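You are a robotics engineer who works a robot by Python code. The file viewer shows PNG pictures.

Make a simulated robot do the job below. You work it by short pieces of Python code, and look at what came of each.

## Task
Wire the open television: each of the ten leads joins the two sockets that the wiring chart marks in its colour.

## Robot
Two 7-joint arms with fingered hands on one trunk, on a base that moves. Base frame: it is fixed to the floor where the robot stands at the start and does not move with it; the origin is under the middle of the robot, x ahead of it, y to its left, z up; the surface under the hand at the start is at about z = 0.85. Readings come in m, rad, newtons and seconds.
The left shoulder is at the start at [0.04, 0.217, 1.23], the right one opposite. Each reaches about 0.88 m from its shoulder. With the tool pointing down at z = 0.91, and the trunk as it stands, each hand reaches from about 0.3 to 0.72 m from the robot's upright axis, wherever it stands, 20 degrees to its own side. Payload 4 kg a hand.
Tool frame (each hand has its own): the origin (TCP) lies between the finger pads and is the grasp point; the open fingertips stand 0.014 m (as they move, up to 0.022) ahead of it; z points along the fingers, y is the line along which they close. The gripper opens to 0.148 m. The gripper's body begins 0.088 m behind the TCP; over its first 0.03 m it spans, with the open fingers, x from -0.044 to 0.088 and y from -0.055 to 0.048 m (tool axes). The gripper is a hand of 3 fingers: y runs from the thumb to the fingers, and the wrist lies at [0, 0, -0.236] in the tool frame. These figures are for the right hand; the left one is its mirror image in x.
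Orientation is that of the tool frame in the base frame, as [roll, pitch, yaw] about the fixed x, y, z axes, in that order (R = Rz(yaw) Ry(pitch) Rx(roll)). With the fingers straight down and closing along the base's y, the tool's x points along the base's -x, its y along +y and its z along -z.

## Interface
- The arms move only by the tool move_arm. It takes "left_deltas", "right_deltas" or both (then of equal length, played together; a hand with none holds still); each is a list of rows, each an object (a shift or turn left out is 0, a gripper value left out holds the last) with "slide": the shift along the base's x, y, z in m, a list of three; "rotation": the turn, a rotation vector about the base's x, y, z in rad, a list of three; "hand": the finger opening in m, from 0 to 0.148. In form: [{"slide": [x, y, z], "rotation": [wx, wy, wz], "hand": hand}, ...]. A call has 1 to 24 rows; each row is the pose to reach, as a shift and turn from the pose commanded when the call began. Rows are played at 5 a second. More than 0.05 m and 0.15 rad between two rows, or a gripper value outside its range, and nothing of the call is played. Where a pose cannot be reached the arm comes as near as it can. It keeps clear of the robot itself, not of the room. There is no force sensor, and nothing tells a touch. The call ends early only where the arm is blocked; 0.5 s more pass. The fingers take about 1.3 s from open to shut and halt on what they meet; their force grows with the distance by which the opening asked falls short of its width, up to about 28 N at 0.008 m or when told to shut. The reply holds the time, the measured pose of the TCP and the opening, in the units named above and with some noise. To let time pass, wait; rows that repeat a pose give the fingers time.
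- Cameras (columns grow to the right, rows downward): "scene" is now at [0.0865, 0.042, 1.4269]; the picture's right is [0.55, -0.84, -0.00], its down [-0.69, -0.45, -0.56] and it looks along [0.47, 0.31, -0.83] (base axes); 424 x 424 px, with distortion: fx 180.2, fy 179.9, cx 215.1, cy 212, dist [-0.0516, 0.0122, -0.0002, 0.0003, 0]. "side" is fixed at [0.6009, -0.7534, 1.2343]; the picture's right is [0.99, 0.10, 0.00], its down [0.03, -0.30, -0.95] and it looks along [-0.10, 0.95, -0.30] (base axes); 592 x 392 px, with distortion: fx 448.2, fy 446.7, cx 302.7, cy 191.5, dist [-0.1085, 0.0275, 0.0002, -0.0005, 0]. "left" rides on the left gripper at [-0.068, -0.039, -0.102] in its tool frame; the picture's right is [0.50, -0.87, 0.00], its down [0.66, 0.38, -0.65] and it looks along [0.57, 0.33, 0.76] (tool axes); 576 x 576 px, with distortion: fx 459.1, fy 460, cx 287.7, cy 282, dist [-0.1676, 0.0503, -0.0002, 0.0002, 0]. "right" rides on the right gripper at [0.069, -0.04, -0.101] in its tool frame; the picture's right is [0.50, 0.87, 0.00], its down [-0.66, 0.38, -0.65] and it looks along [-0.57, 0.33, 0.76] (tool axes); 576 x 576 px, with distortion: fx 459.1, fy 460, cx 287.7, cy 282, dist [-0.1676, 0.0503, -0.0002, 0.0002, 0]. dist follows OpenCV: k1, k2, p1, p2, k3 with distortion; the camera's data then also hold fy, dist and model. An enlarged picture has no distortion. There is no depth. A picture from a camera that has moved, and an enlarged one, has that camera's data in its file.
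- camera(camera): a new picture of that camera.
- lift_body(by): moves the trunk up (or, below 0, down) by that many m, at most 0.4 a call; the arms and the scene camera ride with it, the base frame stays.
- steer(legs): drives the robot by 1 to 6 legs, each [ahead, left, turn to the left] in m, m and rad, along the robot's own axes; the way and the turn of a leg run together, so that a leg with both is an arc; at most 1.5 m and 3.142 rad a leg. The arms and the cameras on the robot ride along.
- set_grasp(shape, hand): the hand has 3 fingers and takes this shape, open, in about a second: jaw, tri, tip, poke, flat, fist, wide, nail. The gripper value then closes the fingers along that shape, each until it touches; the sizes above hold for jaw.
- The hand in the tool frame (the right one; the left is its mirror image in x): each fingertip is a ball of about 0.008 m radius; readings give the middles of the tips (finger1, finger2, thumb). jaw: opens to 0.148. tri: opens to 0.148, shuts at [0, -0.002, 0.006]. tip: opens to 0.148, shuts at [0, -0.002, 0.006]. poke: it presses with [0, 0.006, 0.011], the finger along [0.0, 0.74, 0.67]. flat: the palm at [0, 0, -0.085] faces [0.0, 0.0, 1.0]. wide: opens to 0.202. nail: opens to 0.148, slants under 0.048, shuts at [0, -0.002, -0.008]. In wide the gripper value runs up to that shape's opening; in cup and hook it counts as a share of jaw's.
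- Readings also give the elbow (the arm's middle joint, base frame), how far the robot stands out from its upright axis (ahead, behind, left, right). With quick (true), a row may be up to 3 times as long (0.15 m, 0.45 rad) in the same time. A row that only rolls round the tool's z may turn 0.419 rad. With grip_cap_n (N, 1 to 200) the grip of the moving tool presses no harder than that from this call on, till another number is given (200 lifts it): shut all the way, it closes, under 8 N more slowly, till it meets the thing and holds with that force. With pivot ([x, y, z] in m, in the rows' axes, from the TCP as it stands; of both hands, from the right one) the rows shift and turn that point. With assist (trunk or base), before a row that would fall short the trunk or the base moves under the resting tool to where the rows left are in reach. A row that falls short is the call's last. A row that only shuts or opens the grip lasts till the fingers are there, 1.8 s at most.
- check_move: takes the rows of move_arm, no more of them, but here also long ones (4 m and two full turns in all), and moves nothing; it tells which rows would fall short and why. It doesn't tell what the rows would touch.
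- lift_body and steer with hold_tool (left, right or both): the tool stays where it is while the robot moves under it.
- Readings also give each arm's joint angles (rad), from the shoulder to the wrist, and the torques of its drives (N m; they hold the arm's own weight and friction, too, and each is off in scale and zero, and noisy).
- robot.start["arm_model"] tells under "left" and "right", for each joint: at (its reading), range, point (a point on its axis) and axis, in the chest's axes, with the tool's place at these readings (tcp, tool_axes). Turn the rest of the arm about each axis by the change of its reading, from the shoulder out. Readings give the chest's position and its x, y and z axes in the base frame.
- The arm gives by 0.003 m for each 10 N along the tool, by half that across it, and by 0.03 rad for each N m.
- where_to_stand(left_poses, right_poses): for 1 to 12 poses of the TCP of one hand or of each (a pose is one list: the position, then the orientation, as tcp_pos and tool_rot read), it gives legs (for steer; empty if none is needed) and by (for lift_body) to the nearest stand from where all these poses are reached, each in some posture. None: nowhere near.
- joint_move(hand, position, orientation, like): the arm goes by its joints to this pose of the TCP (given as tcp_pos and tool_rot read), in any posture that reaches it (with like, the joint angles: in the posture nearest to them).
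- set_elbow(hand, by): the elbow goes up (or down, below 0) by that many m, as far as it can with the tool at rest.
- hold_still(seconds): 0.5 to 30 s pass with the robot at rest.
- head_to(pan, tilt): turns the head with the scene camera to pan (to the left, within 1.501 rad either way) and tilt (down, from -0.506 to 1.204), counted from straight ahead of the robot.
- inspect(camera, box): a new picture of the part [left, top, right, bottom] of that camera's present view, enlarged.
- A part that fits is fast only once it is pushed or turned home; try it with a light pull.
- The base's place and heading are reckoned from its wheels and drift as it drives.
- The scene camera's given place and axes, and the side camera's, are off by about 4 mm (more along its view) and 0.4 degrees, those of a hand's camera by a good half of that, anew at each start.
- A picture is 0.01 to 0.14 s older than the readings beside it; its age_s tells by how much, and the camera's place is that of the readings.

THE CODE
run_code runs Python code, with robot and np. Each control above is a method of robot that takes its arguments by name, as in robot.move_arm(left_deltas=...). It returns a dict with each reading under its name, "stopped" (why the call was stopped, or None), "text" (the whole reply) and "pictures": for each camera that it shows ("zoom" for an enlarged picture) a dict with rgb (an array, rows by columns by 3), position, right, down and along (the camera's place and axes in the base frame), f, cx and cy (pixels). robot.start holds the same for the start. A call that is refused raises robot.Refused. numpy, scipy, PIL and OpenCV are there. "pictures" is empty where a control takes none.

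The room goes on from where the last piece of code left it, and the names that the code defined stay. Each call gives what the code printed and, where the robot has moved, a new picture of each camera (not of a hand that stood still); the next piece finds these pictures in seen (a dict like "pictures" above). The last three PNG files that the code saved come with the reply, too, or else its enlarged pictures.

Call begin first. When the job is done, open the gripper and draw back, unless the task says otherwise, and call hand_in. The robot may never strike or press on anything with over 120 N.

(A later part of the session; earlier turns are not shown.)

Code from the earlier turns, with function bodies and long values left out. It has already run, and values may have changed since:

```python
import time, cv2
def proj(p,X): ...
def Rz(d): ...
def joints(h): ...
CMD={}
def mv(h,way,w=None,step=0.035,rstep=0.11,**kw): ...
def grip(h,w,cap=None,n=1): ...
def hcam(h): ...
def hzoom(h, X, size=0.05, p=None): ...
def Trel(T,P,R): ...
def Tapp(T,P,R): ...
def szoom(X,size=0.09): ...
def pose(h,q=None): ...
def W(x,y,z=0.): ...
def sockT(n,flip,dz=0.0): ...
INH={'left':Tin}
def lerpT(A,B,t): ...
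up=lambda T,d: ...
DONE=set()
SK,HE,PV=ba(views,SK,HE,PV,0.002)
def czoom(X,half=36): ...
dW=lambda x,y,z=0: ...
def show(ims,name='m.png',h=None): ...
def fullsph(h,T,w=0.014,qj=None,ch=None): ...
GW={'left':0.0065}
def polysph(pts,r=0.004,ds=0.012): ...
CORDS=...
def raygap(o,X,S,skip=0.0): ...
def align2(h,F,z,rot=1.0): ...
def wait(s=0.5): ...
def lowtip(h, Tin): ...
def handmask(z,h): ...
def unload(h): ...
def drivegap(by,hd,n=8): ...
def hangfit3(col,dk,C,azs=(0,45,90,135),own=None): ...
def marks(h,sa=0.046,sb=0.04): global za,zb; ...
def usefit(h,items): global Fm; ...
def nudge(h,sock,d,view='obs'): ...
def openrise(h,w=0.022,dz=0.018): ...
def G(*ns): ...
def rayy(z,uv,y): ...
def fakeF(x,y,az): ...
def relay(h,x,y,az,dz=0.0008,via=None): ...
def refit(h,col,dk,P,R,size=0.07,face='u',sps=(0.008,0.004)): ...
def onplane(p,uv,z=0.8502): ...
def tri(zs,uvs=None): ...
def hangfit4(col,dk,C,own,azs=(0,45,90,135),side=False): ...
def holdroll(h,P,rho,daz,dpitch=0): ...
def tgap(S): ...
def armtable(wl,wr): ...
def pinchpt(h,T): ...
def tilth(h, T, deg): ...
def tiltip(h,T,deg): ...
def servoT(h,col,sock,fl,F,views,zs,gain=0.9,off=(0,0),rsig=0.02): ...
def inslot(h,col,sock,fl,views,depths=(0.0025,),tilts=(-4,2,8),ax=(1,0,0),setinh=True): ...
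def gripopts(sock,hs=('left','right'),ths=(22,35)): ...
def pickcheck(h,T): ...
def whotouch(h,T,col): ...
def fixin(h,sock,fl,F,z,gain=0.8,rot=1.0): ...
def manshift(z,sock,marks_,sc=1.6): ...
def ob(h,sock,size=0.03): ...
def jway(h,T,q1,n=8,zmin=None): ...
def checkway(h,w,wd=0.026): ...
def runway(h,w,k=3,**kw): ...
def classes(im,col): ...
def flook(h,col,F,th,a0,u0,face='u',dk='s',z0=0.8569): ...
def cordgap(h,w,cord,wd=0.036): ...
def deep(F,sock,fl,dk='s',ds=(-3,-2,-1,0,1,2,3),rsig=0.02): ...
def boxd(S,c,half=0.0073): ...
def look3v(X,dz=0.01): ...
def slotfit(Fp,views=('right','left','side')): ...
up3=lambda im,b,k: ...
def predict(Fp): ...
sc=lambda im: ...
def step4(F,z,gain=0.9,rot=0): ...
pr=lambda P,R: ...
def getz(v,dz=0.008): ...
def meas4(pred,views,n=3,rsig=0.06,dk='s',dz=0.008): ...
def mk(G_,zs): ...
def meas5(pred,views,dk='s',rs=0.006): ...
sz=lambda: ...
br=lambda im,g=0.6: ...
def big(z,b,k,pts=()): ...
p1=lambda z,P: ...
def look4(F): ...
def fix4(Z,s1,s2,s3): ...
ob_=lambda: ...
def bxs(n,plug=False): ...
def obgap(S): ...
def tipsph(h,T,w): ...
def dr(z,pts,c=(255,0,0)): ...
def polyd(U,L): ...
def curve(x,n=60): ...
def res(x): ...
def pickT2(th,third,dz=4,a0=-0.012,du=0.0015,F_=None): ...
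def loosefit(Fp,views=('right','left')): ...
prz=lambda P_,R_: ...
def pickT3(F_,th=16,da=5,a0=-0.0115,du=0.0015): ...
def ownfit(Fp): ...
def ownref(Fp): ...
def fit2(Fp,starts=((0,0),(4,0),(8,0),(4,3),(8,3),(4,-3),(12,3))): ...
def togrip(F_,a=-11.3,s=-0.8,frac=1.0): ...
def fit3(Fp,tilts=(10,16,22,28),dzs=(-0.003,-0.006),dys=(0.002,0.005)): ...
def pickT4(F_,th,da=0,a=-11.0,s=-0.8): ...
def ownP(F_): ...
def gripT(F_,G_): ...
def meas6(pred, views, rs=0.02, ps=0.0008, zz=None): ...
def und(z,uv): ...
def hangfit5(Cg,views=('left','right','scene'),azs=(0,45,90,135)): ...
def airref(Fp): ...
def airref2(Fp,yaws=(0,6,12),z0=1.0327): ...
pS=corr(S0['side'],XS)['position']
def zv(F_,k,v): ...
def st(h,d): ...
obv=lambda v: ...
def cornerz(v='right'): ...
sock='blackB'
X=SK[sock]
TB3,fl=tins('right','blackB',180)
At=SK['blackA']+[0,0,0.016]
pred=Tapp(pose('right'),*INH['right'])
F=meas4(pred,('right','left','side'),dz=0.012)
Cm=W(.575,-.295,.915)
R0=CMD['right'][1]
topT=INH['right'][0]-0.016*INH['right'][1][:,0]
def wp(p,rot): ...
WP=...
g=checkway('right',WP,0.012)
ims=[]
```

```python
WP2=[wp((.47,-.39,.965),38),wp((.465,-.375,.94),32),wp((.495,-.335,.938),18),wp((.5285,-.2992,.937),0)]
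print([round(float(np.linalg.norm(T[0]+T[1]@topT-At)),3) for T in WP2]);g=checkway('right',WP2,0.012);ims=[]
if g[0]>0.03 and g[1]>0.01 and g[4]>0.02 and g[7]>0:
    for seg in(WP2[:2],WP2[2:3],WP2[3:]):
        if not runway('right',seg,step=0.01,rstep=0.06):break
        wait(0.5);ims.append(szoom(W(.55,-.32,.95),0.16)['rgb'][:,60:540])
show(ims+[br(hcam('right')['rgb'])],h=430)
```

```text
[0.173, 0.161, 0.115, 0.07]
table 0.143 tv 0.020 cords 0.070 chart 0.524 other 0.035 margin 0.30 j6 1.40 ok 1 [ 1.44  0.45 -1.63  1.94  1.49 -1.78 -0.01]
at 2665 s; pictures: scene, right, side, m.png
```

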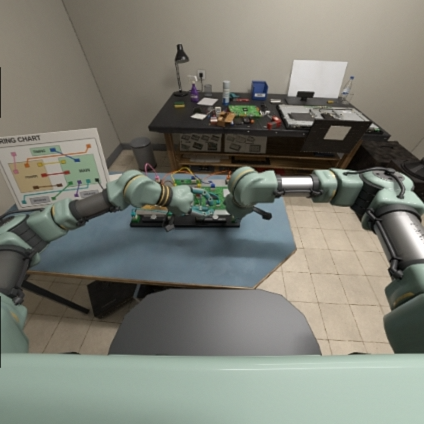

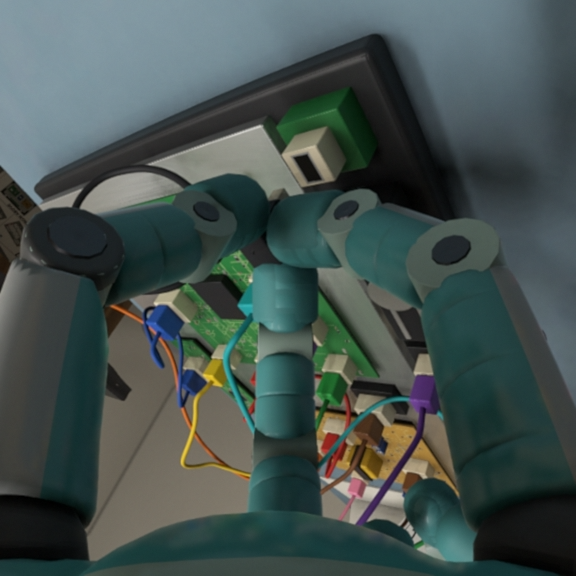

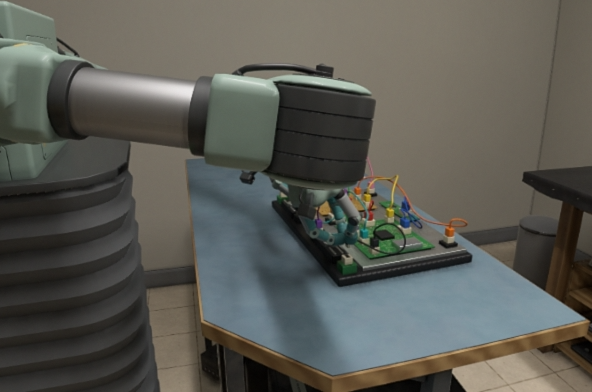

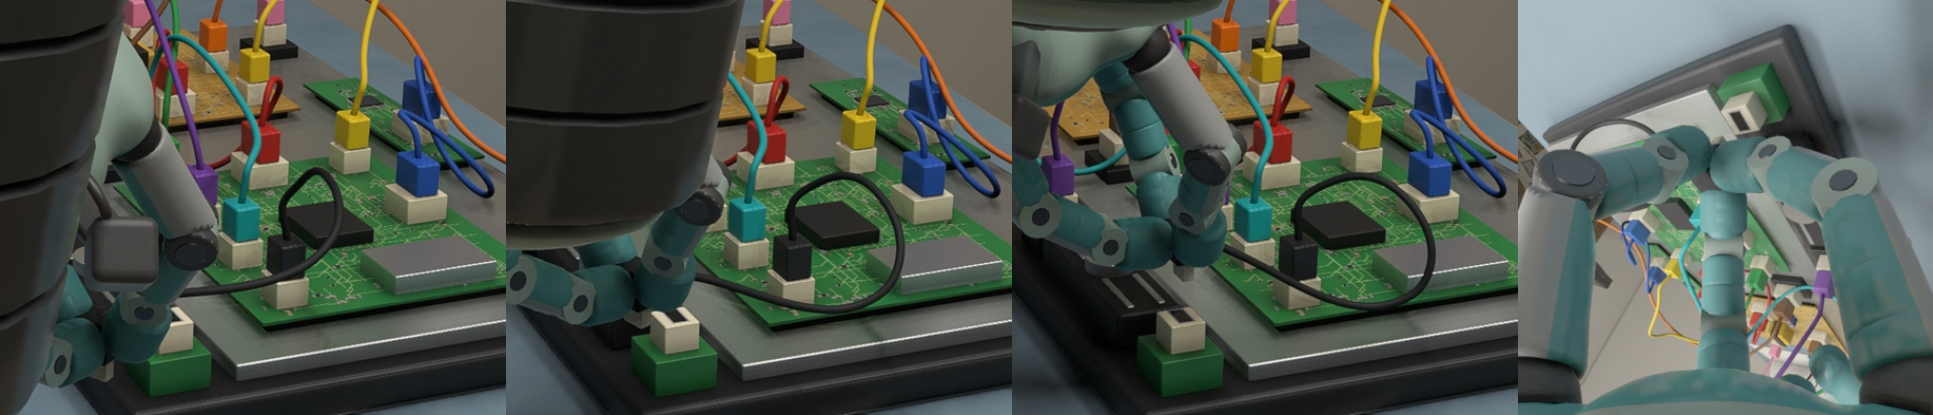

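```python
F=meas4(Tapp(pose('right'),*INH['right']),('right','left','side'),dz=0.012);print('tips',lowtip('right',Trel(pose('right'),F['P'],F['R'])).tolist())
align2('right',F,0.0045);F=meas4(predict(F),('right','left','side'))
show([zv(F,k,v) for k,v in enumerate(('right','left','side'))],h=560)
```

```text
[85, 89, 86] tip [ 0.3 -0.5 17.4] rot [ 0.3 -4.3  0.8] [[0.4, 0.6], [-0.6, -0.2], [0.3, 0.3]] [[0.4, 0.6, -0.7], [1.5, -1.1, -0.6], [-0.0, 3.7, -1.5]]
tips [[-10.7, -0.8, 12.4], [-11.3, -13.2, 1.3], [-12.3, 11.6, 1.2]]
[92, 94, 95] tip [-0.8  0.8  4.6] rot [ 0.7  3.1 -0.5] [[-1.7, -1.0], [-0.6, -0.2], [0.3, 0.3]] [[2.0, 3.3, -3.6], [2.6, -1.8, -1.2], [-0.2, -0.3, 0.4]]
at 2666 s; pictures: scene, right, side, m.png
```

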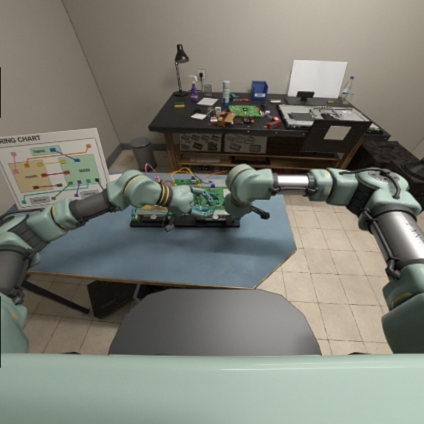

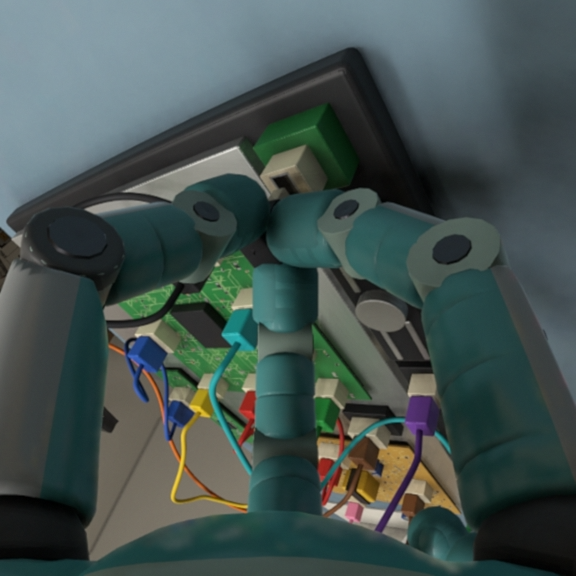

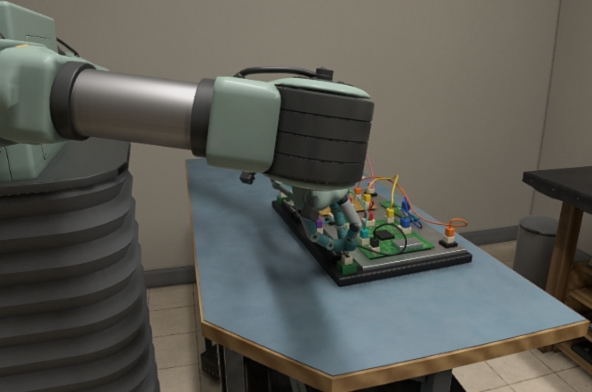

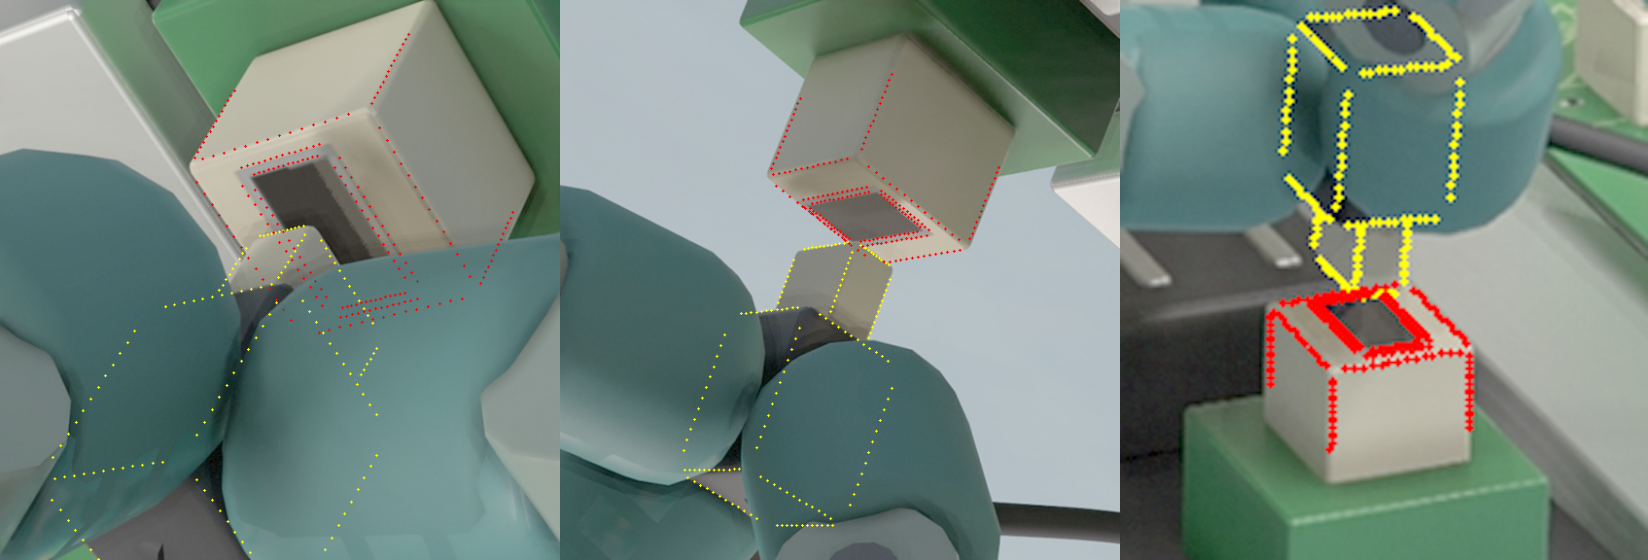

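```python
align2('right',F,0.0016,rot=0.85);F=meas5(predict(F),('left','side','right'),rs=0.015)
show([zv(F,k,v) for k,v in enumerate(('left','side','right'))],h=560)
```

```text
[76, 47, 71, 75, 85, 79, 83] tip [ 0.9 -1.2  2. ] pred [ 1.8 -1.8  2. ] rot [-0.5  0.5  0.3] [[2.9, -2.0, -1.2], [0.0, 3.2, -1.3], [1.5, 2.6, -2.9]]
at 2668 s; pictures: scene, right, side, m.png
```

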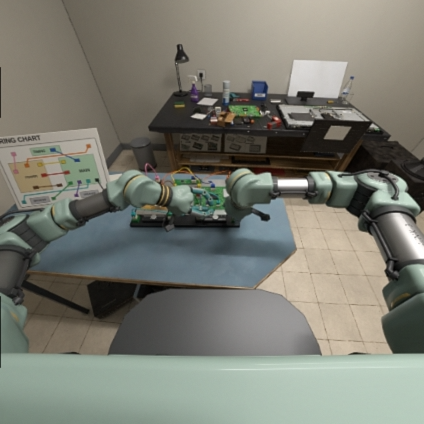

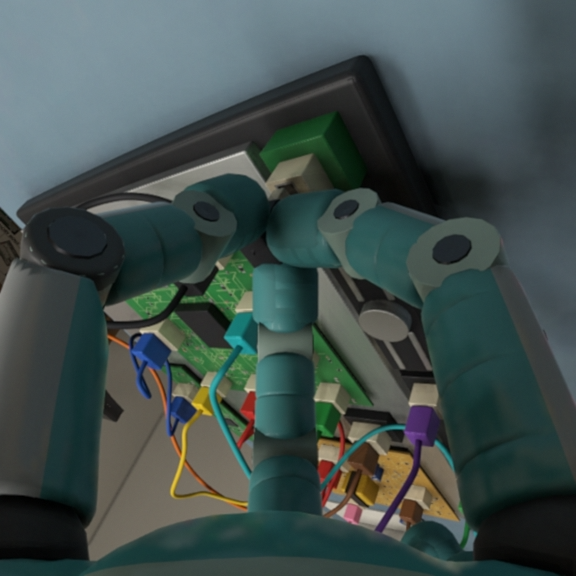

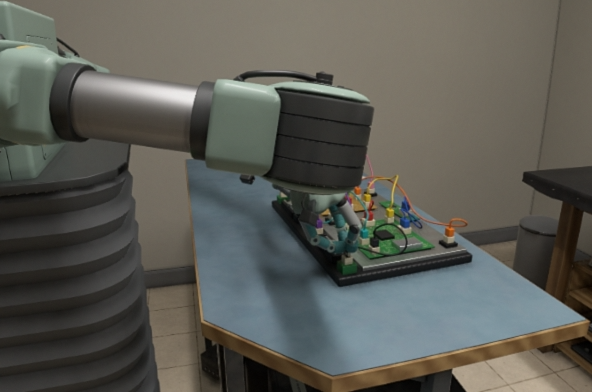

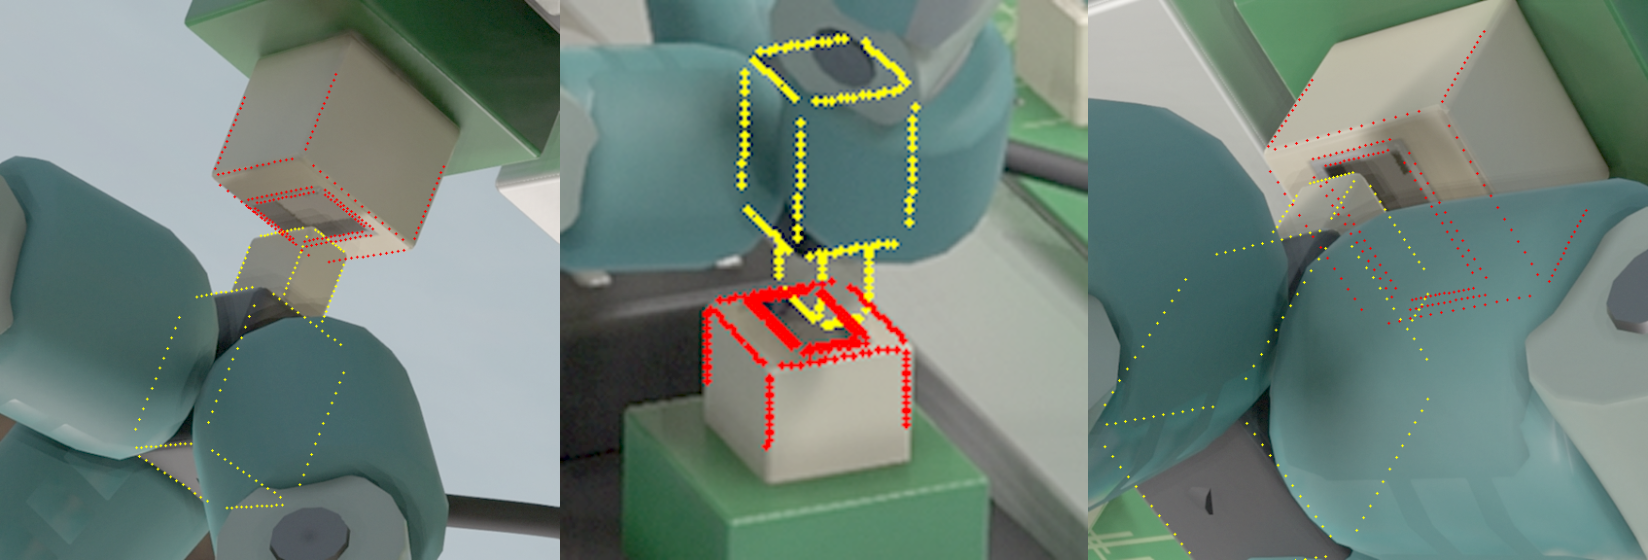

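```python
INH['right']=Trel(F['tool'],F['P'],F['R']);st('right',(-0.8,1.1,-1.1))
F=meas5((X+[0,0,0.0089],F['R']),('left','side','right'),rs=0.012);INH['right']=Trel(F['tool'],F['P'],F['R'])
show([zv(F,k,v) for k,v in enumerate(('left','side','right'))]+[obv('left')],h=480)
```

```text
tip (by the tool) [ 0.5 -0.4 -0.2] lag [ 0.9 -1.2 -0.6] f1 [3.1 2.3 2. ]
[100, 98, 87, 100, 78, 96, 96] tip [0.2 0.1 1.4] pred [-0.1 -0.1  0.9] rot [-0.8  0.8  0.5] [[2.7, -1.8, -1.1], [-0.0, 2.7, -1.1], [2.0, 3.3, -3.5]]
at 2669 s; pictures: scene, side, m.png
```

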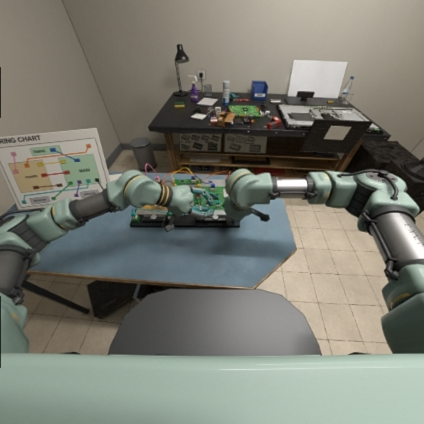

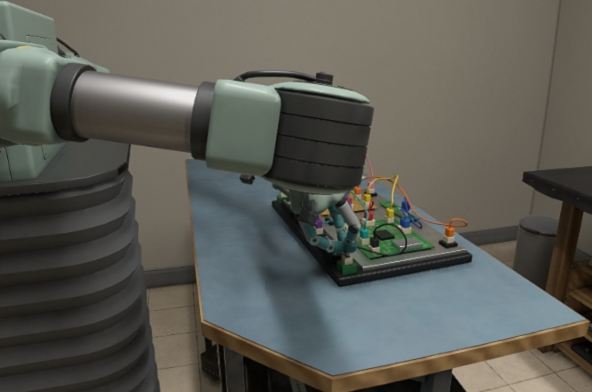

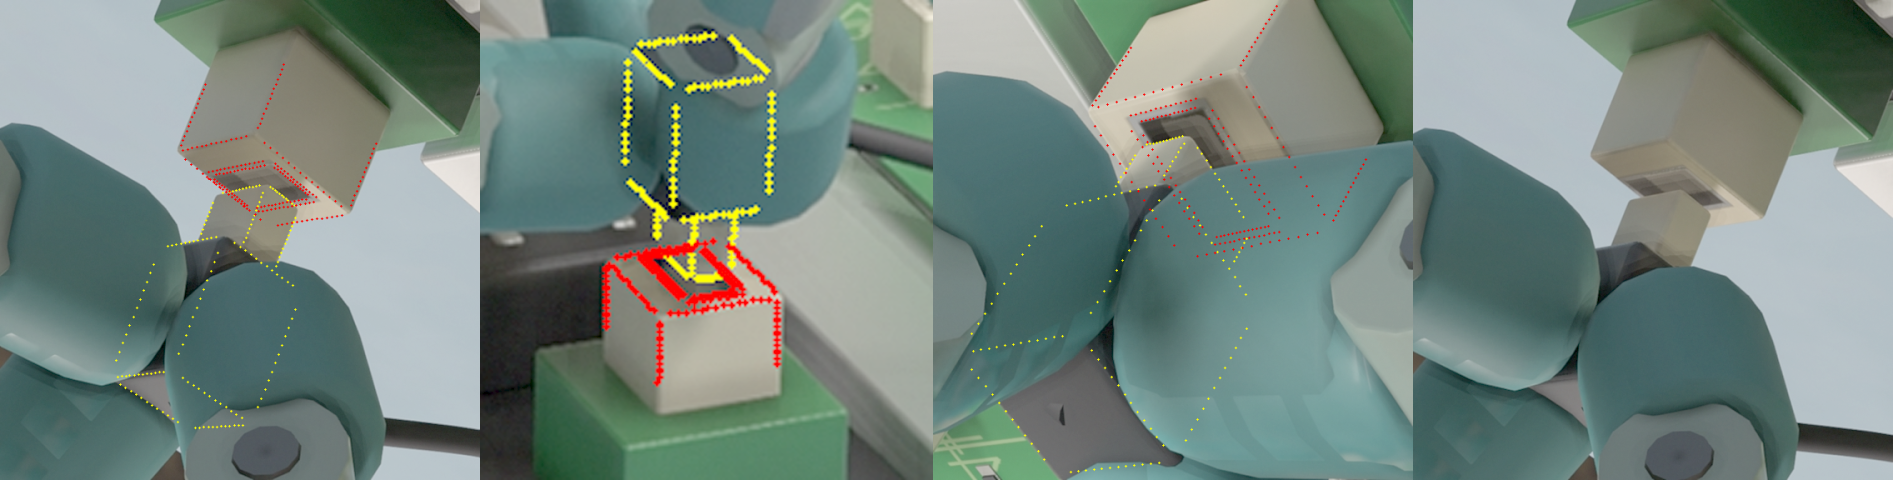

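```python
ims=[]
for d in((-0.2,0,-1.5),(0,0,-1.4)):
    l=st('right',d);ims+=[obv('left'),obv('right')]
F2=meas5((X+[0,0,0.007],F['R']),('left','side','right'),rs=0.02)
show(ims,h=480)
```

```text
tip (by the tool) [-0.2  0.3  1.2] lag [ 0.7 -1.   0.7] f1 [3.1 2.3 2. ]
tip (by the tool) [-0.7  2.   1. ] lag [0.2 0.8 1.9] f1 [3.1 2.3 2. ]
[88, 84, 88, 85, 79, 94, 86] tip [ 0.1  0.3 -0.7] pred [-0.1 -0.1 -1. ] rot [-0.5  0.3 -0.2] [[3.9, -2.9, -2.0], [0.1, -1.8, 1.2], [2.5, 4.3, -4.3]]
at 2671 s; pictures: scene, side, m.png
```

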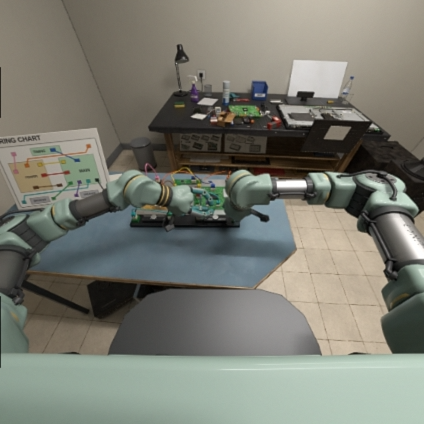

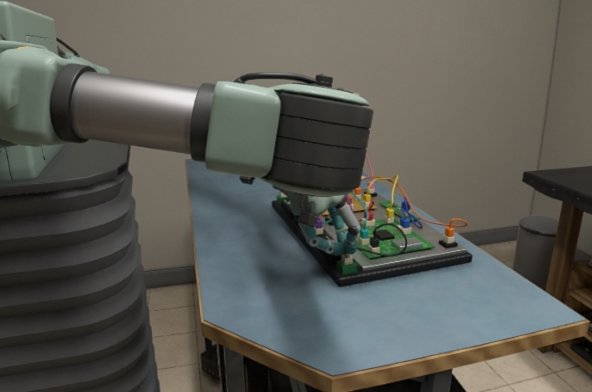

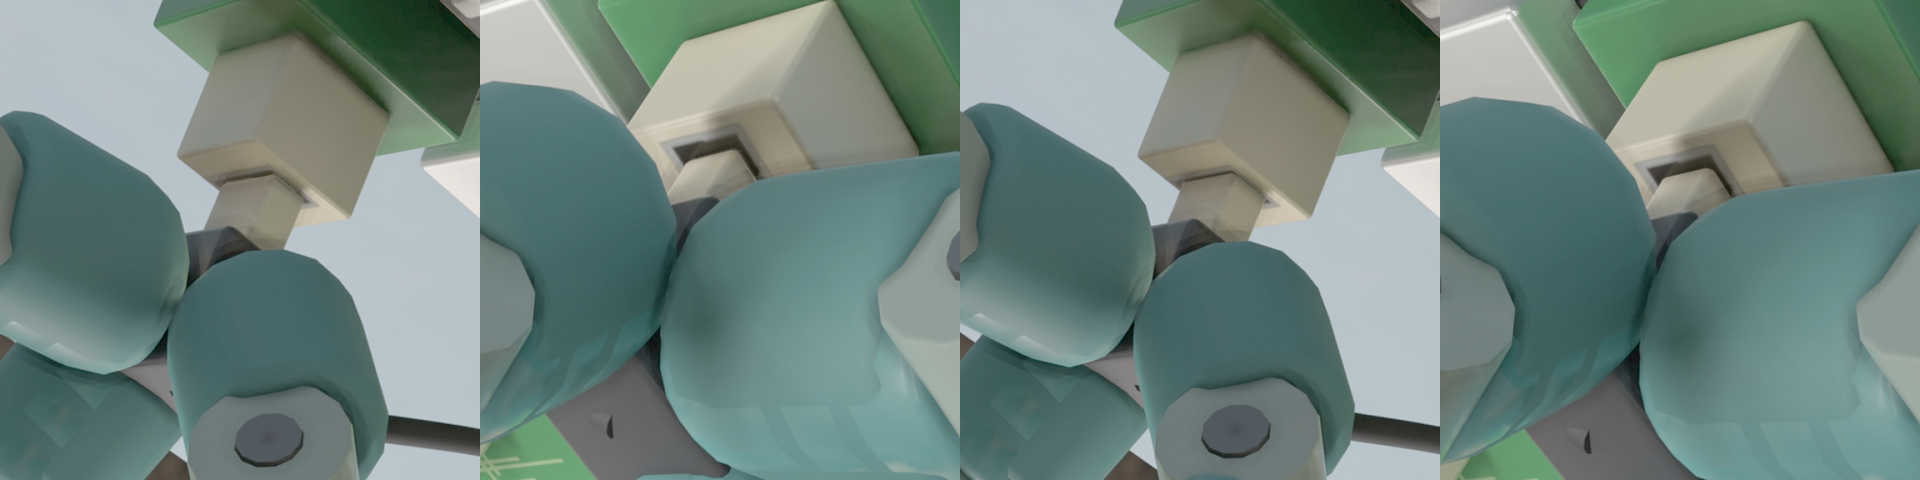

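```python
grip('right',GW['right'],cap=12);ims=[]
for k in range(4):
    l=st('right',(-0.2,-0.1 if k<2 else 0,-1.2));ims.append(obv('left'))
    if l[2]>5.5:break
show(ims,h=480)
```

```text
tip (by the tool) [-0.3  1.6 -0.6] lag [0.8 0.5 1.5] f1 [3.2 0.5 2.2]
tip (by the tool) [-0.7  1.8 -1. ] lag [0.5 0.7 2.3] f1 [3.2 0.5 2.2]
tip (by the tool) [-0.6  0.8 -1.9] lag [ 0.8 -0.3  2.6] f1 [3.2 0.5 2.2]
tip (by the tool) [-1.5  2.  -2.7] lag [0.2 1.  3. ] f1 [3.2 0.5 2.2]
at 2677 s; pictures: scene, right, side, m.png
```

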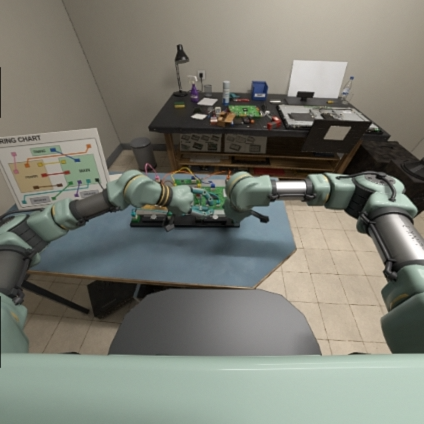

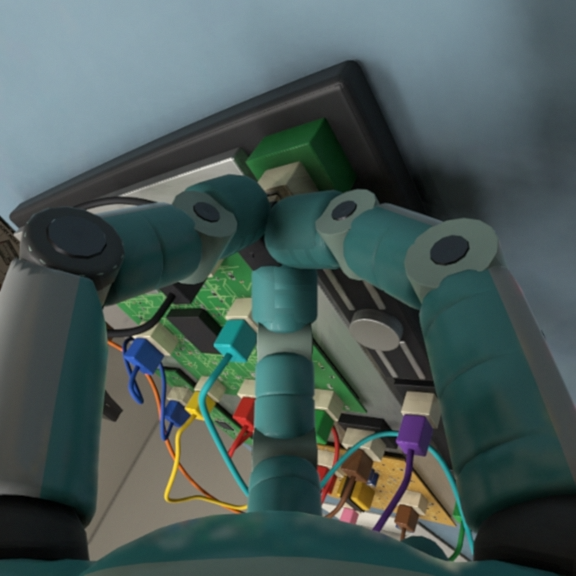

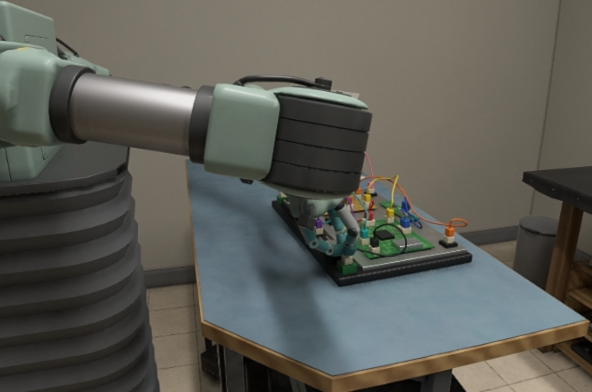

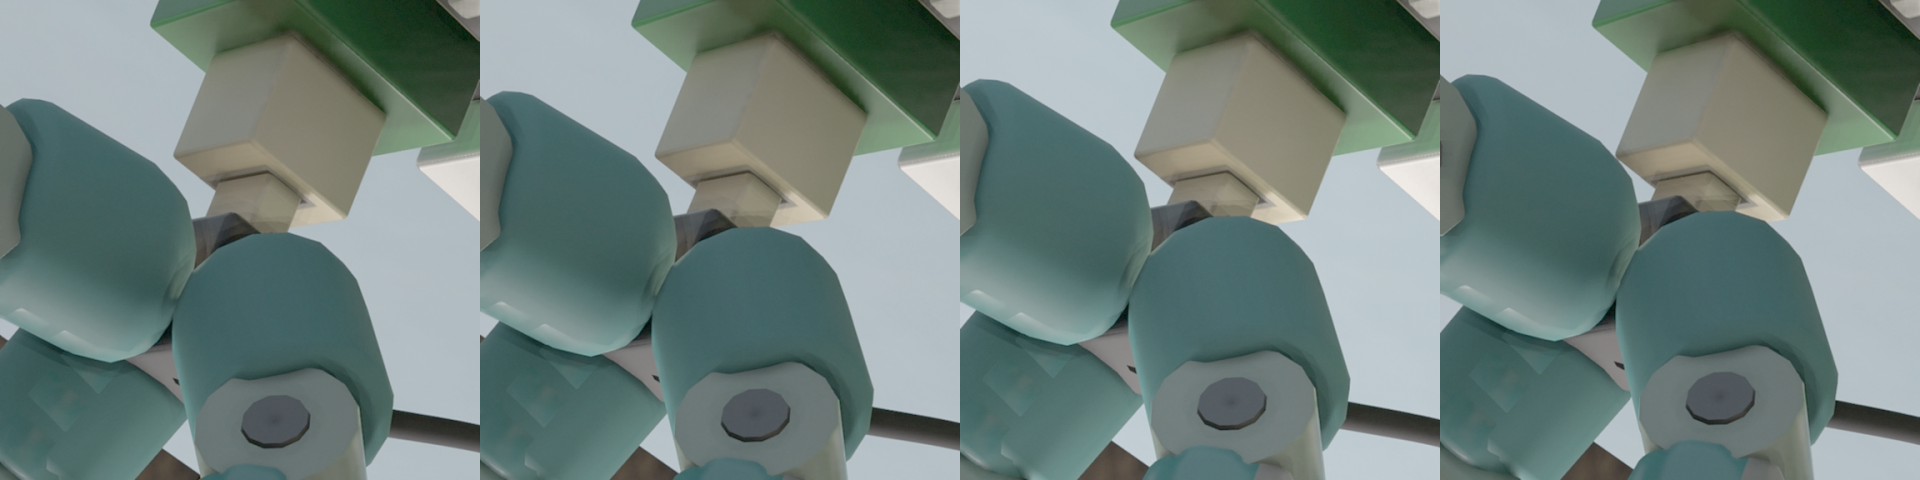

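```python
ims=[]
for k in range(6):
    l=st('right',(-0.05,0,-1.2));ims.append(obv('left')[:,60:520])
    if l[2]>6.0:break
show(ims,h=400)
```

```text
tip (by the tool) [-0.9  1.6 -3.8] lag [0.7 0.6 3.1] f1 [2.7 0.5 0.7]
tip (by the tool) [-2.2  2.5 -4.2] lag [-0.6  1.5  3.8] f1 [2.7 0.5 0.7]
tip (by the tool) [-1.1  1.1 -6.5] lag [0.7 0.  2.8] f1 [3.7 0.7 1.8]
tip (by the tool) [-1.   0.9 -7.8] lag [ 0.8 -0.2  2.7] f1 [3.7 0.7 1.8]
tip (by the tool) [-1.9  1.9 -7.3] lag [-0.1  0.9  4.4] f1 [3.7 0.7 1.8]
tip (by the tool) [-1.4  2.2 -7.3] lag [0.4 1.1 5.6] f1 [2.4 0.9 0.8]
at 2685 s; pictures: scene, right, side, m.png
```

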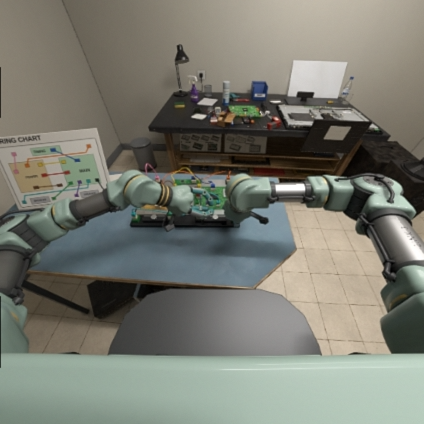

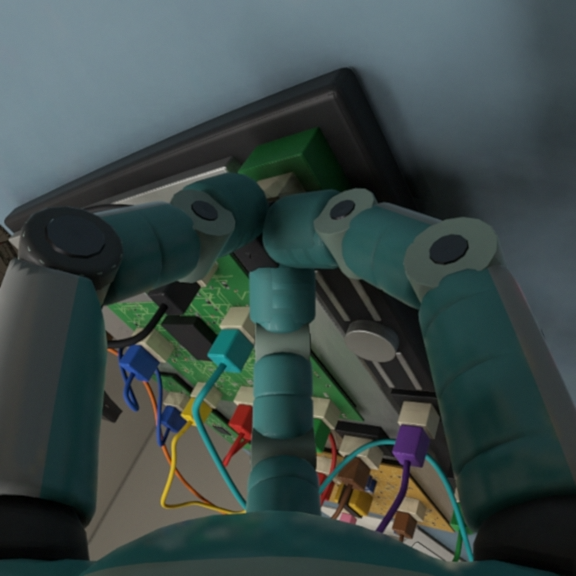

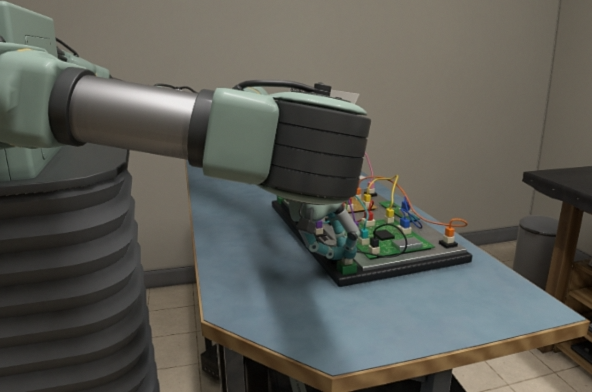

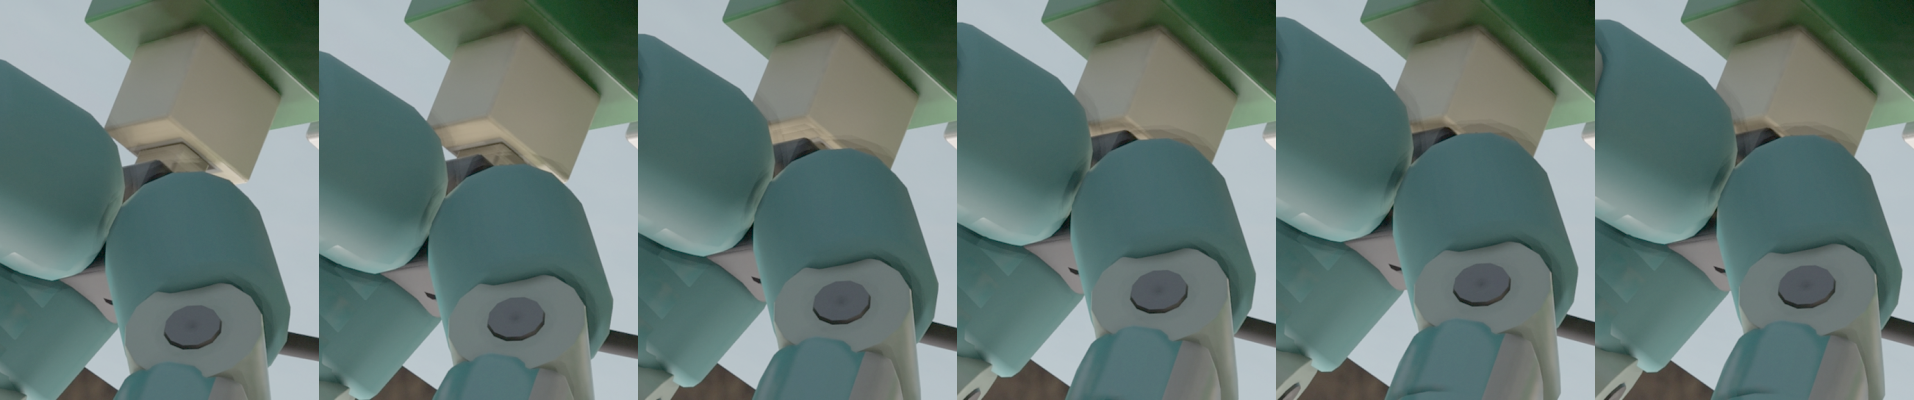

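```python
unload('right');print('left over',((pose('right')[0]-CMD['right'][0])*1000).round(1));grip('right',0.026,cap=6);wait(1.2);ims=[obv('left')]
for d in((-0.004,0,0.008),(-0.01,0,0.012)):
    mv('right',[(CMD['right'][0]+dW(*d),CMD['right'][1])],step=0.004,verbose=False);wait(0.4)
ims+=[obv('left'),szoom(W(.56,-.295,.915),0.08)['rgb'][:,:500],br(hcam('right')['rgb'])]
show(ims,h=450)
```

```text
left over [ 0.4 -0.   0.7]
at 2692 s; pictures: scene, right, side, m.png
```

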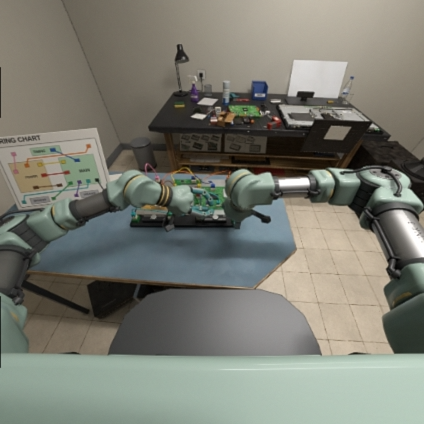

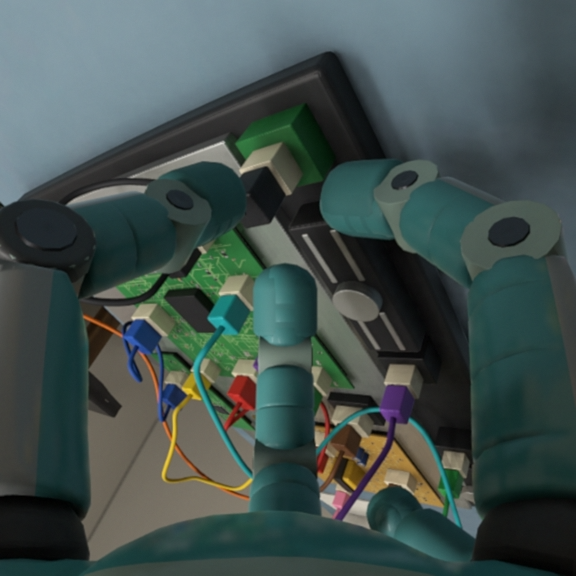

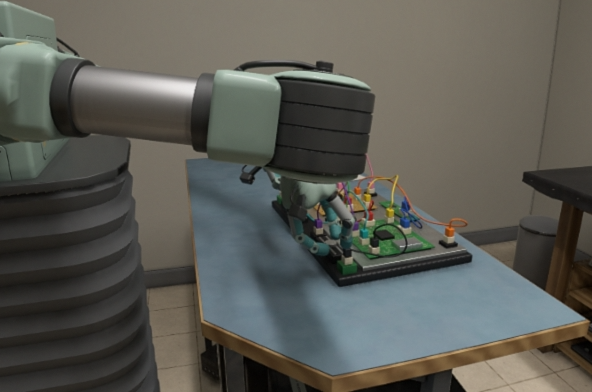

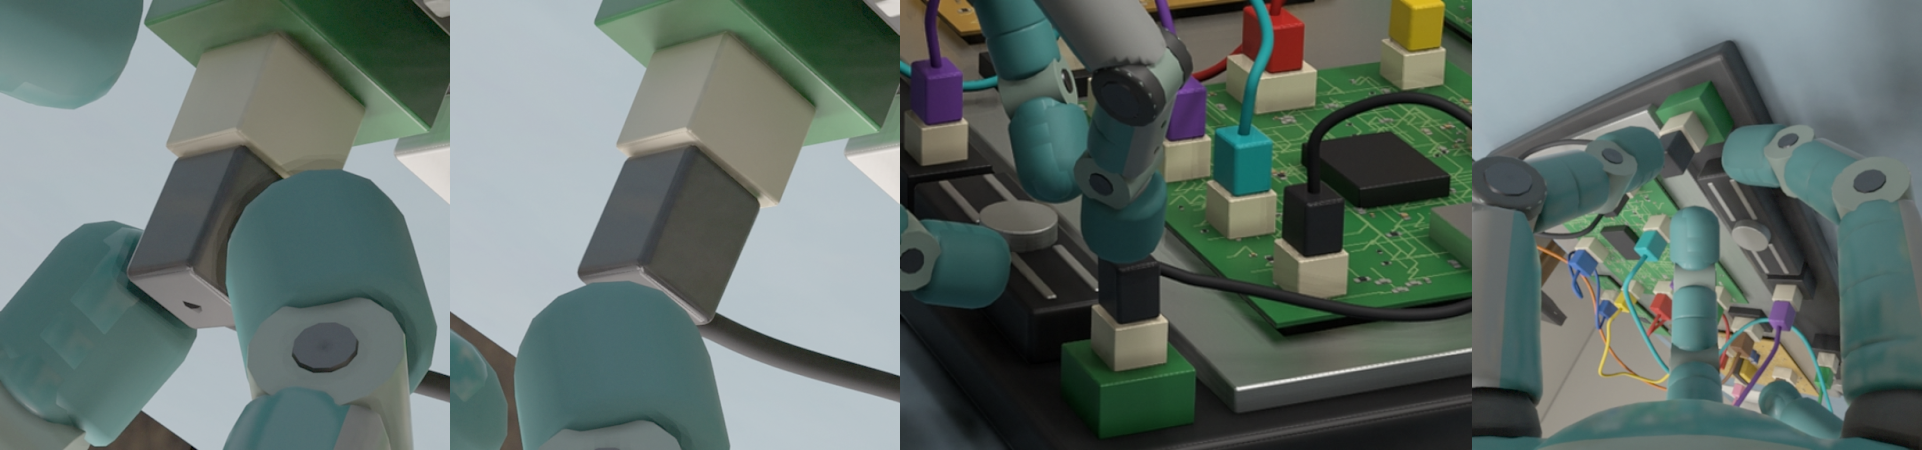

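```python
mv('right',[(CMD['right'][0]+dW(-0.02,-0.005,0.025),CMD['right'][1]),(CMD['right'][0]+dW(-0.04,-0.03,0.08),CMD['right'][1])],step=0.01,verbose=False);wait(0.5)
Fs=meas5(sockT(sock,fl),('left','side'),rs=0.03);DONE.add('blackB')
CORDS['black']=polysph([(.528,-.299,.913),(.57,-.315,.905),(.61,-.335,.91),(.63,-.315,.935),(.605,-.29,.945),(.591,-.278,.915)],0.004)
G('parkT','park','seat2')
print(raygap(pS,X,fullsph('right',CMD['right'],0.026,joints('right'))))
```

```text
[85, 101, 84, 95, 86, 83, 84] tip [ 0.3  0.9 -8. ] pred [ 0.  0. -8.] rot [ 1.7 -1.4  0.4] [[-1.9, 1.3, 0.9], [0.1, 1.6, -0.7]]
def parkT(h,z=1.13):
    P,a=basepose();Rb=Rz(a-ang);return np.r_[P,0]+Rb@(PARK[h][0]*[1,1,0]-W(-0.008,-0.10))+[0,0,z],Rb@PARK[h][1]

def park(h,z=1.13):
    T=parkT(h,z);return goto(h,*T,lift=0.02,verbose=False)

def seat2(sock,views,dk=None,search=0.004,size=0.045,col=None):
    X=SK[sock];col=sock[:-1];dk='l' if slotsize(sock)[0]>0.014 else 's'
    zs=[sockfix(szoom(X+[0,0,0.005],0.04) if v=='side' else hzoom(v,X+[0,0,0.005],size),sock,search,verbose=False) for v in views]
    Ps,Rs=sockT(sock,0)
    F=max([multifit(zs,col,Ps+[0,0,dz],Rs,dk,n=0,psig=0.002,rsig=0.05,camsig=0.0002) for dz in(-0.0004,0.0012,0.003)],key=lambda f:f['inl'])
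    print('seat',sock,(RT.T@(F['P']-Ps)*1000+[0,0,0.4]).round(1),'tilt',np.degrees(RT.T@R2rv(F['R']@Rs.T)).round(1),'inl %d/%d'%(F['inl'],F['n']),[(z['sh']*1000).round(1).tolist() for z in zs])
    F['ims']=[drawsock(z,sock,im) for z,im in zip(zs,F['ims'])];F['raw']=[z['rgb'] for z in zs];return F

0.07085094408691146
at 2695 s; pictures: scene, right, side, 5489_zoom.png, 5490_zoom.png
```

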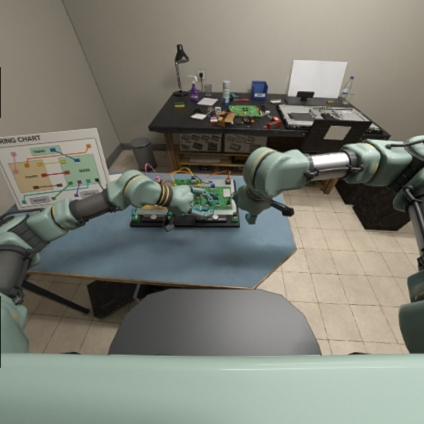

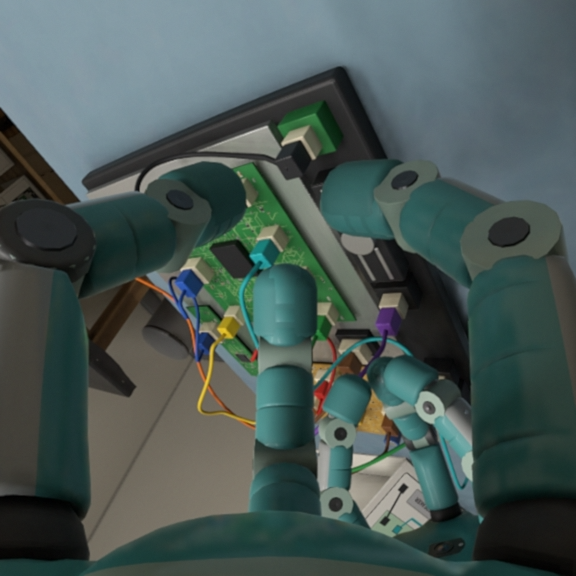

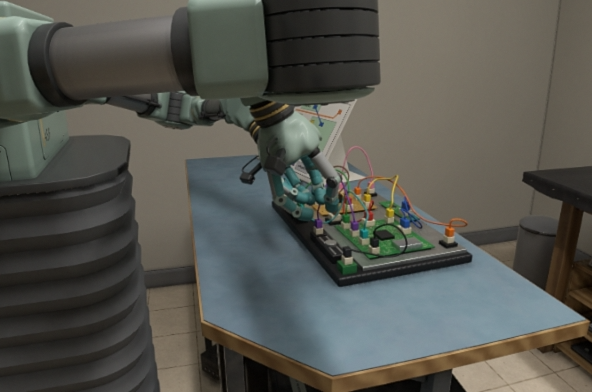

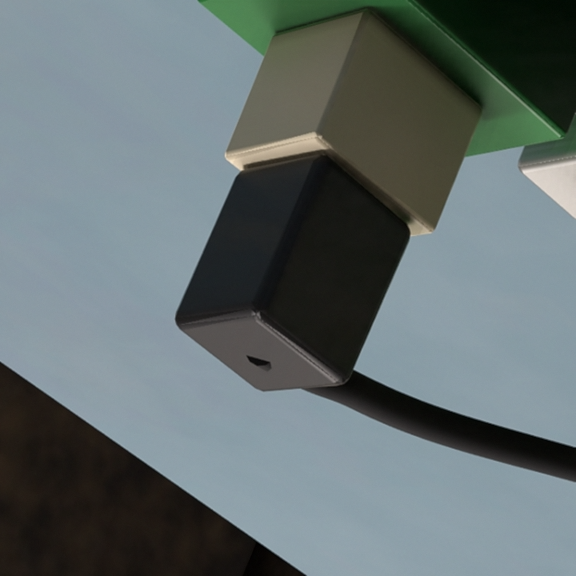

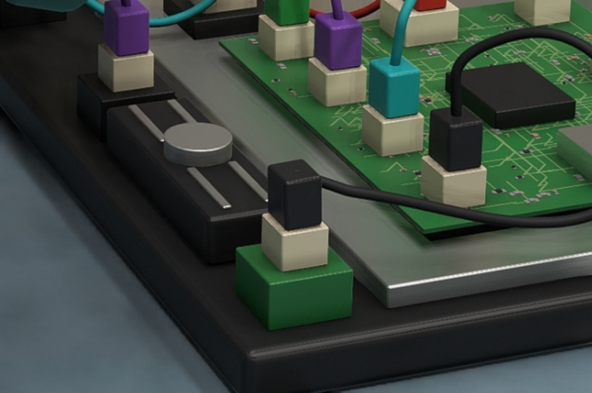

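```python
Tl=(CMD['left'][0]+dW(-0.04,0,0.13),CMD['left'][1]);w=[lerpT(CMD['left'],Tl,t) for t in(.25,.5,.75,1)];g=checkway('left',w,0.012)
if g[2]>0.01 and g[4]>0.02 and g[7]>0:runway('left',w,k=4)
Tr=(CMD['right'][0]+dW(-0.02,-0.03,0.15),CMD['right'][1]);w=[lerpT(CMD['right'],Tr,t) for t in(.25,.5,.75,1)];g=checkway('right',w,0.026)
if g[2]>0.01 and g[4]>0.02 and g[7]>0:runway('right',w,k=4)
wait(0.5)
order=sorted(SK);tiles=[]
for n in order:
    z=szoom(SK[n]+[0,0,0.004],0.02);u=proj(z,SK[n]+[0,0,0.004]).astype(int);pp=z['f']/np.linalg.norm(SK[n]-z['position']);r_=int(0.019*pp)
    im=cv2.resize(z['rgb'][max(0,u[1]-r_):u[1]+r_,max(0,u[0]-r_):u[0]+r_],(380,380),interpolation=cv2.INTER_CUBIC);im=br(im,0.75).copy();cv2.putText(im,n,(5,22),0,0.7,(255,255,255),2);tiles.append(im)
from PIL import Image
Image.fromarray(np.vstack([np.hstack(tiles[i:i+5]) for i in(0,5)])).save('a.png');Image.fromarray(np.vstack([np.hstack(tiles[i:i+5]) for i in(10,15)])).save('b.png')
```

```text
table 0.148 tv 0.099 cords 0.045 chart 0.364 other 0.060 margin 0.36 j6 0.98 ok 1 [ 1.36  0.77 -1.15  2.16 -2.01  1.15  2.46]
table 0.258 tv 0.143 cords 0.135 chart 0.598 other 0.066 margin 0.31 j6 1.89 ok 1 [ 2.01  0.63 -1.56  2.16  2.2  -1.94  0.06]
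at 2699 s; pictures: scene, right, left, side, a.png, b.png
```

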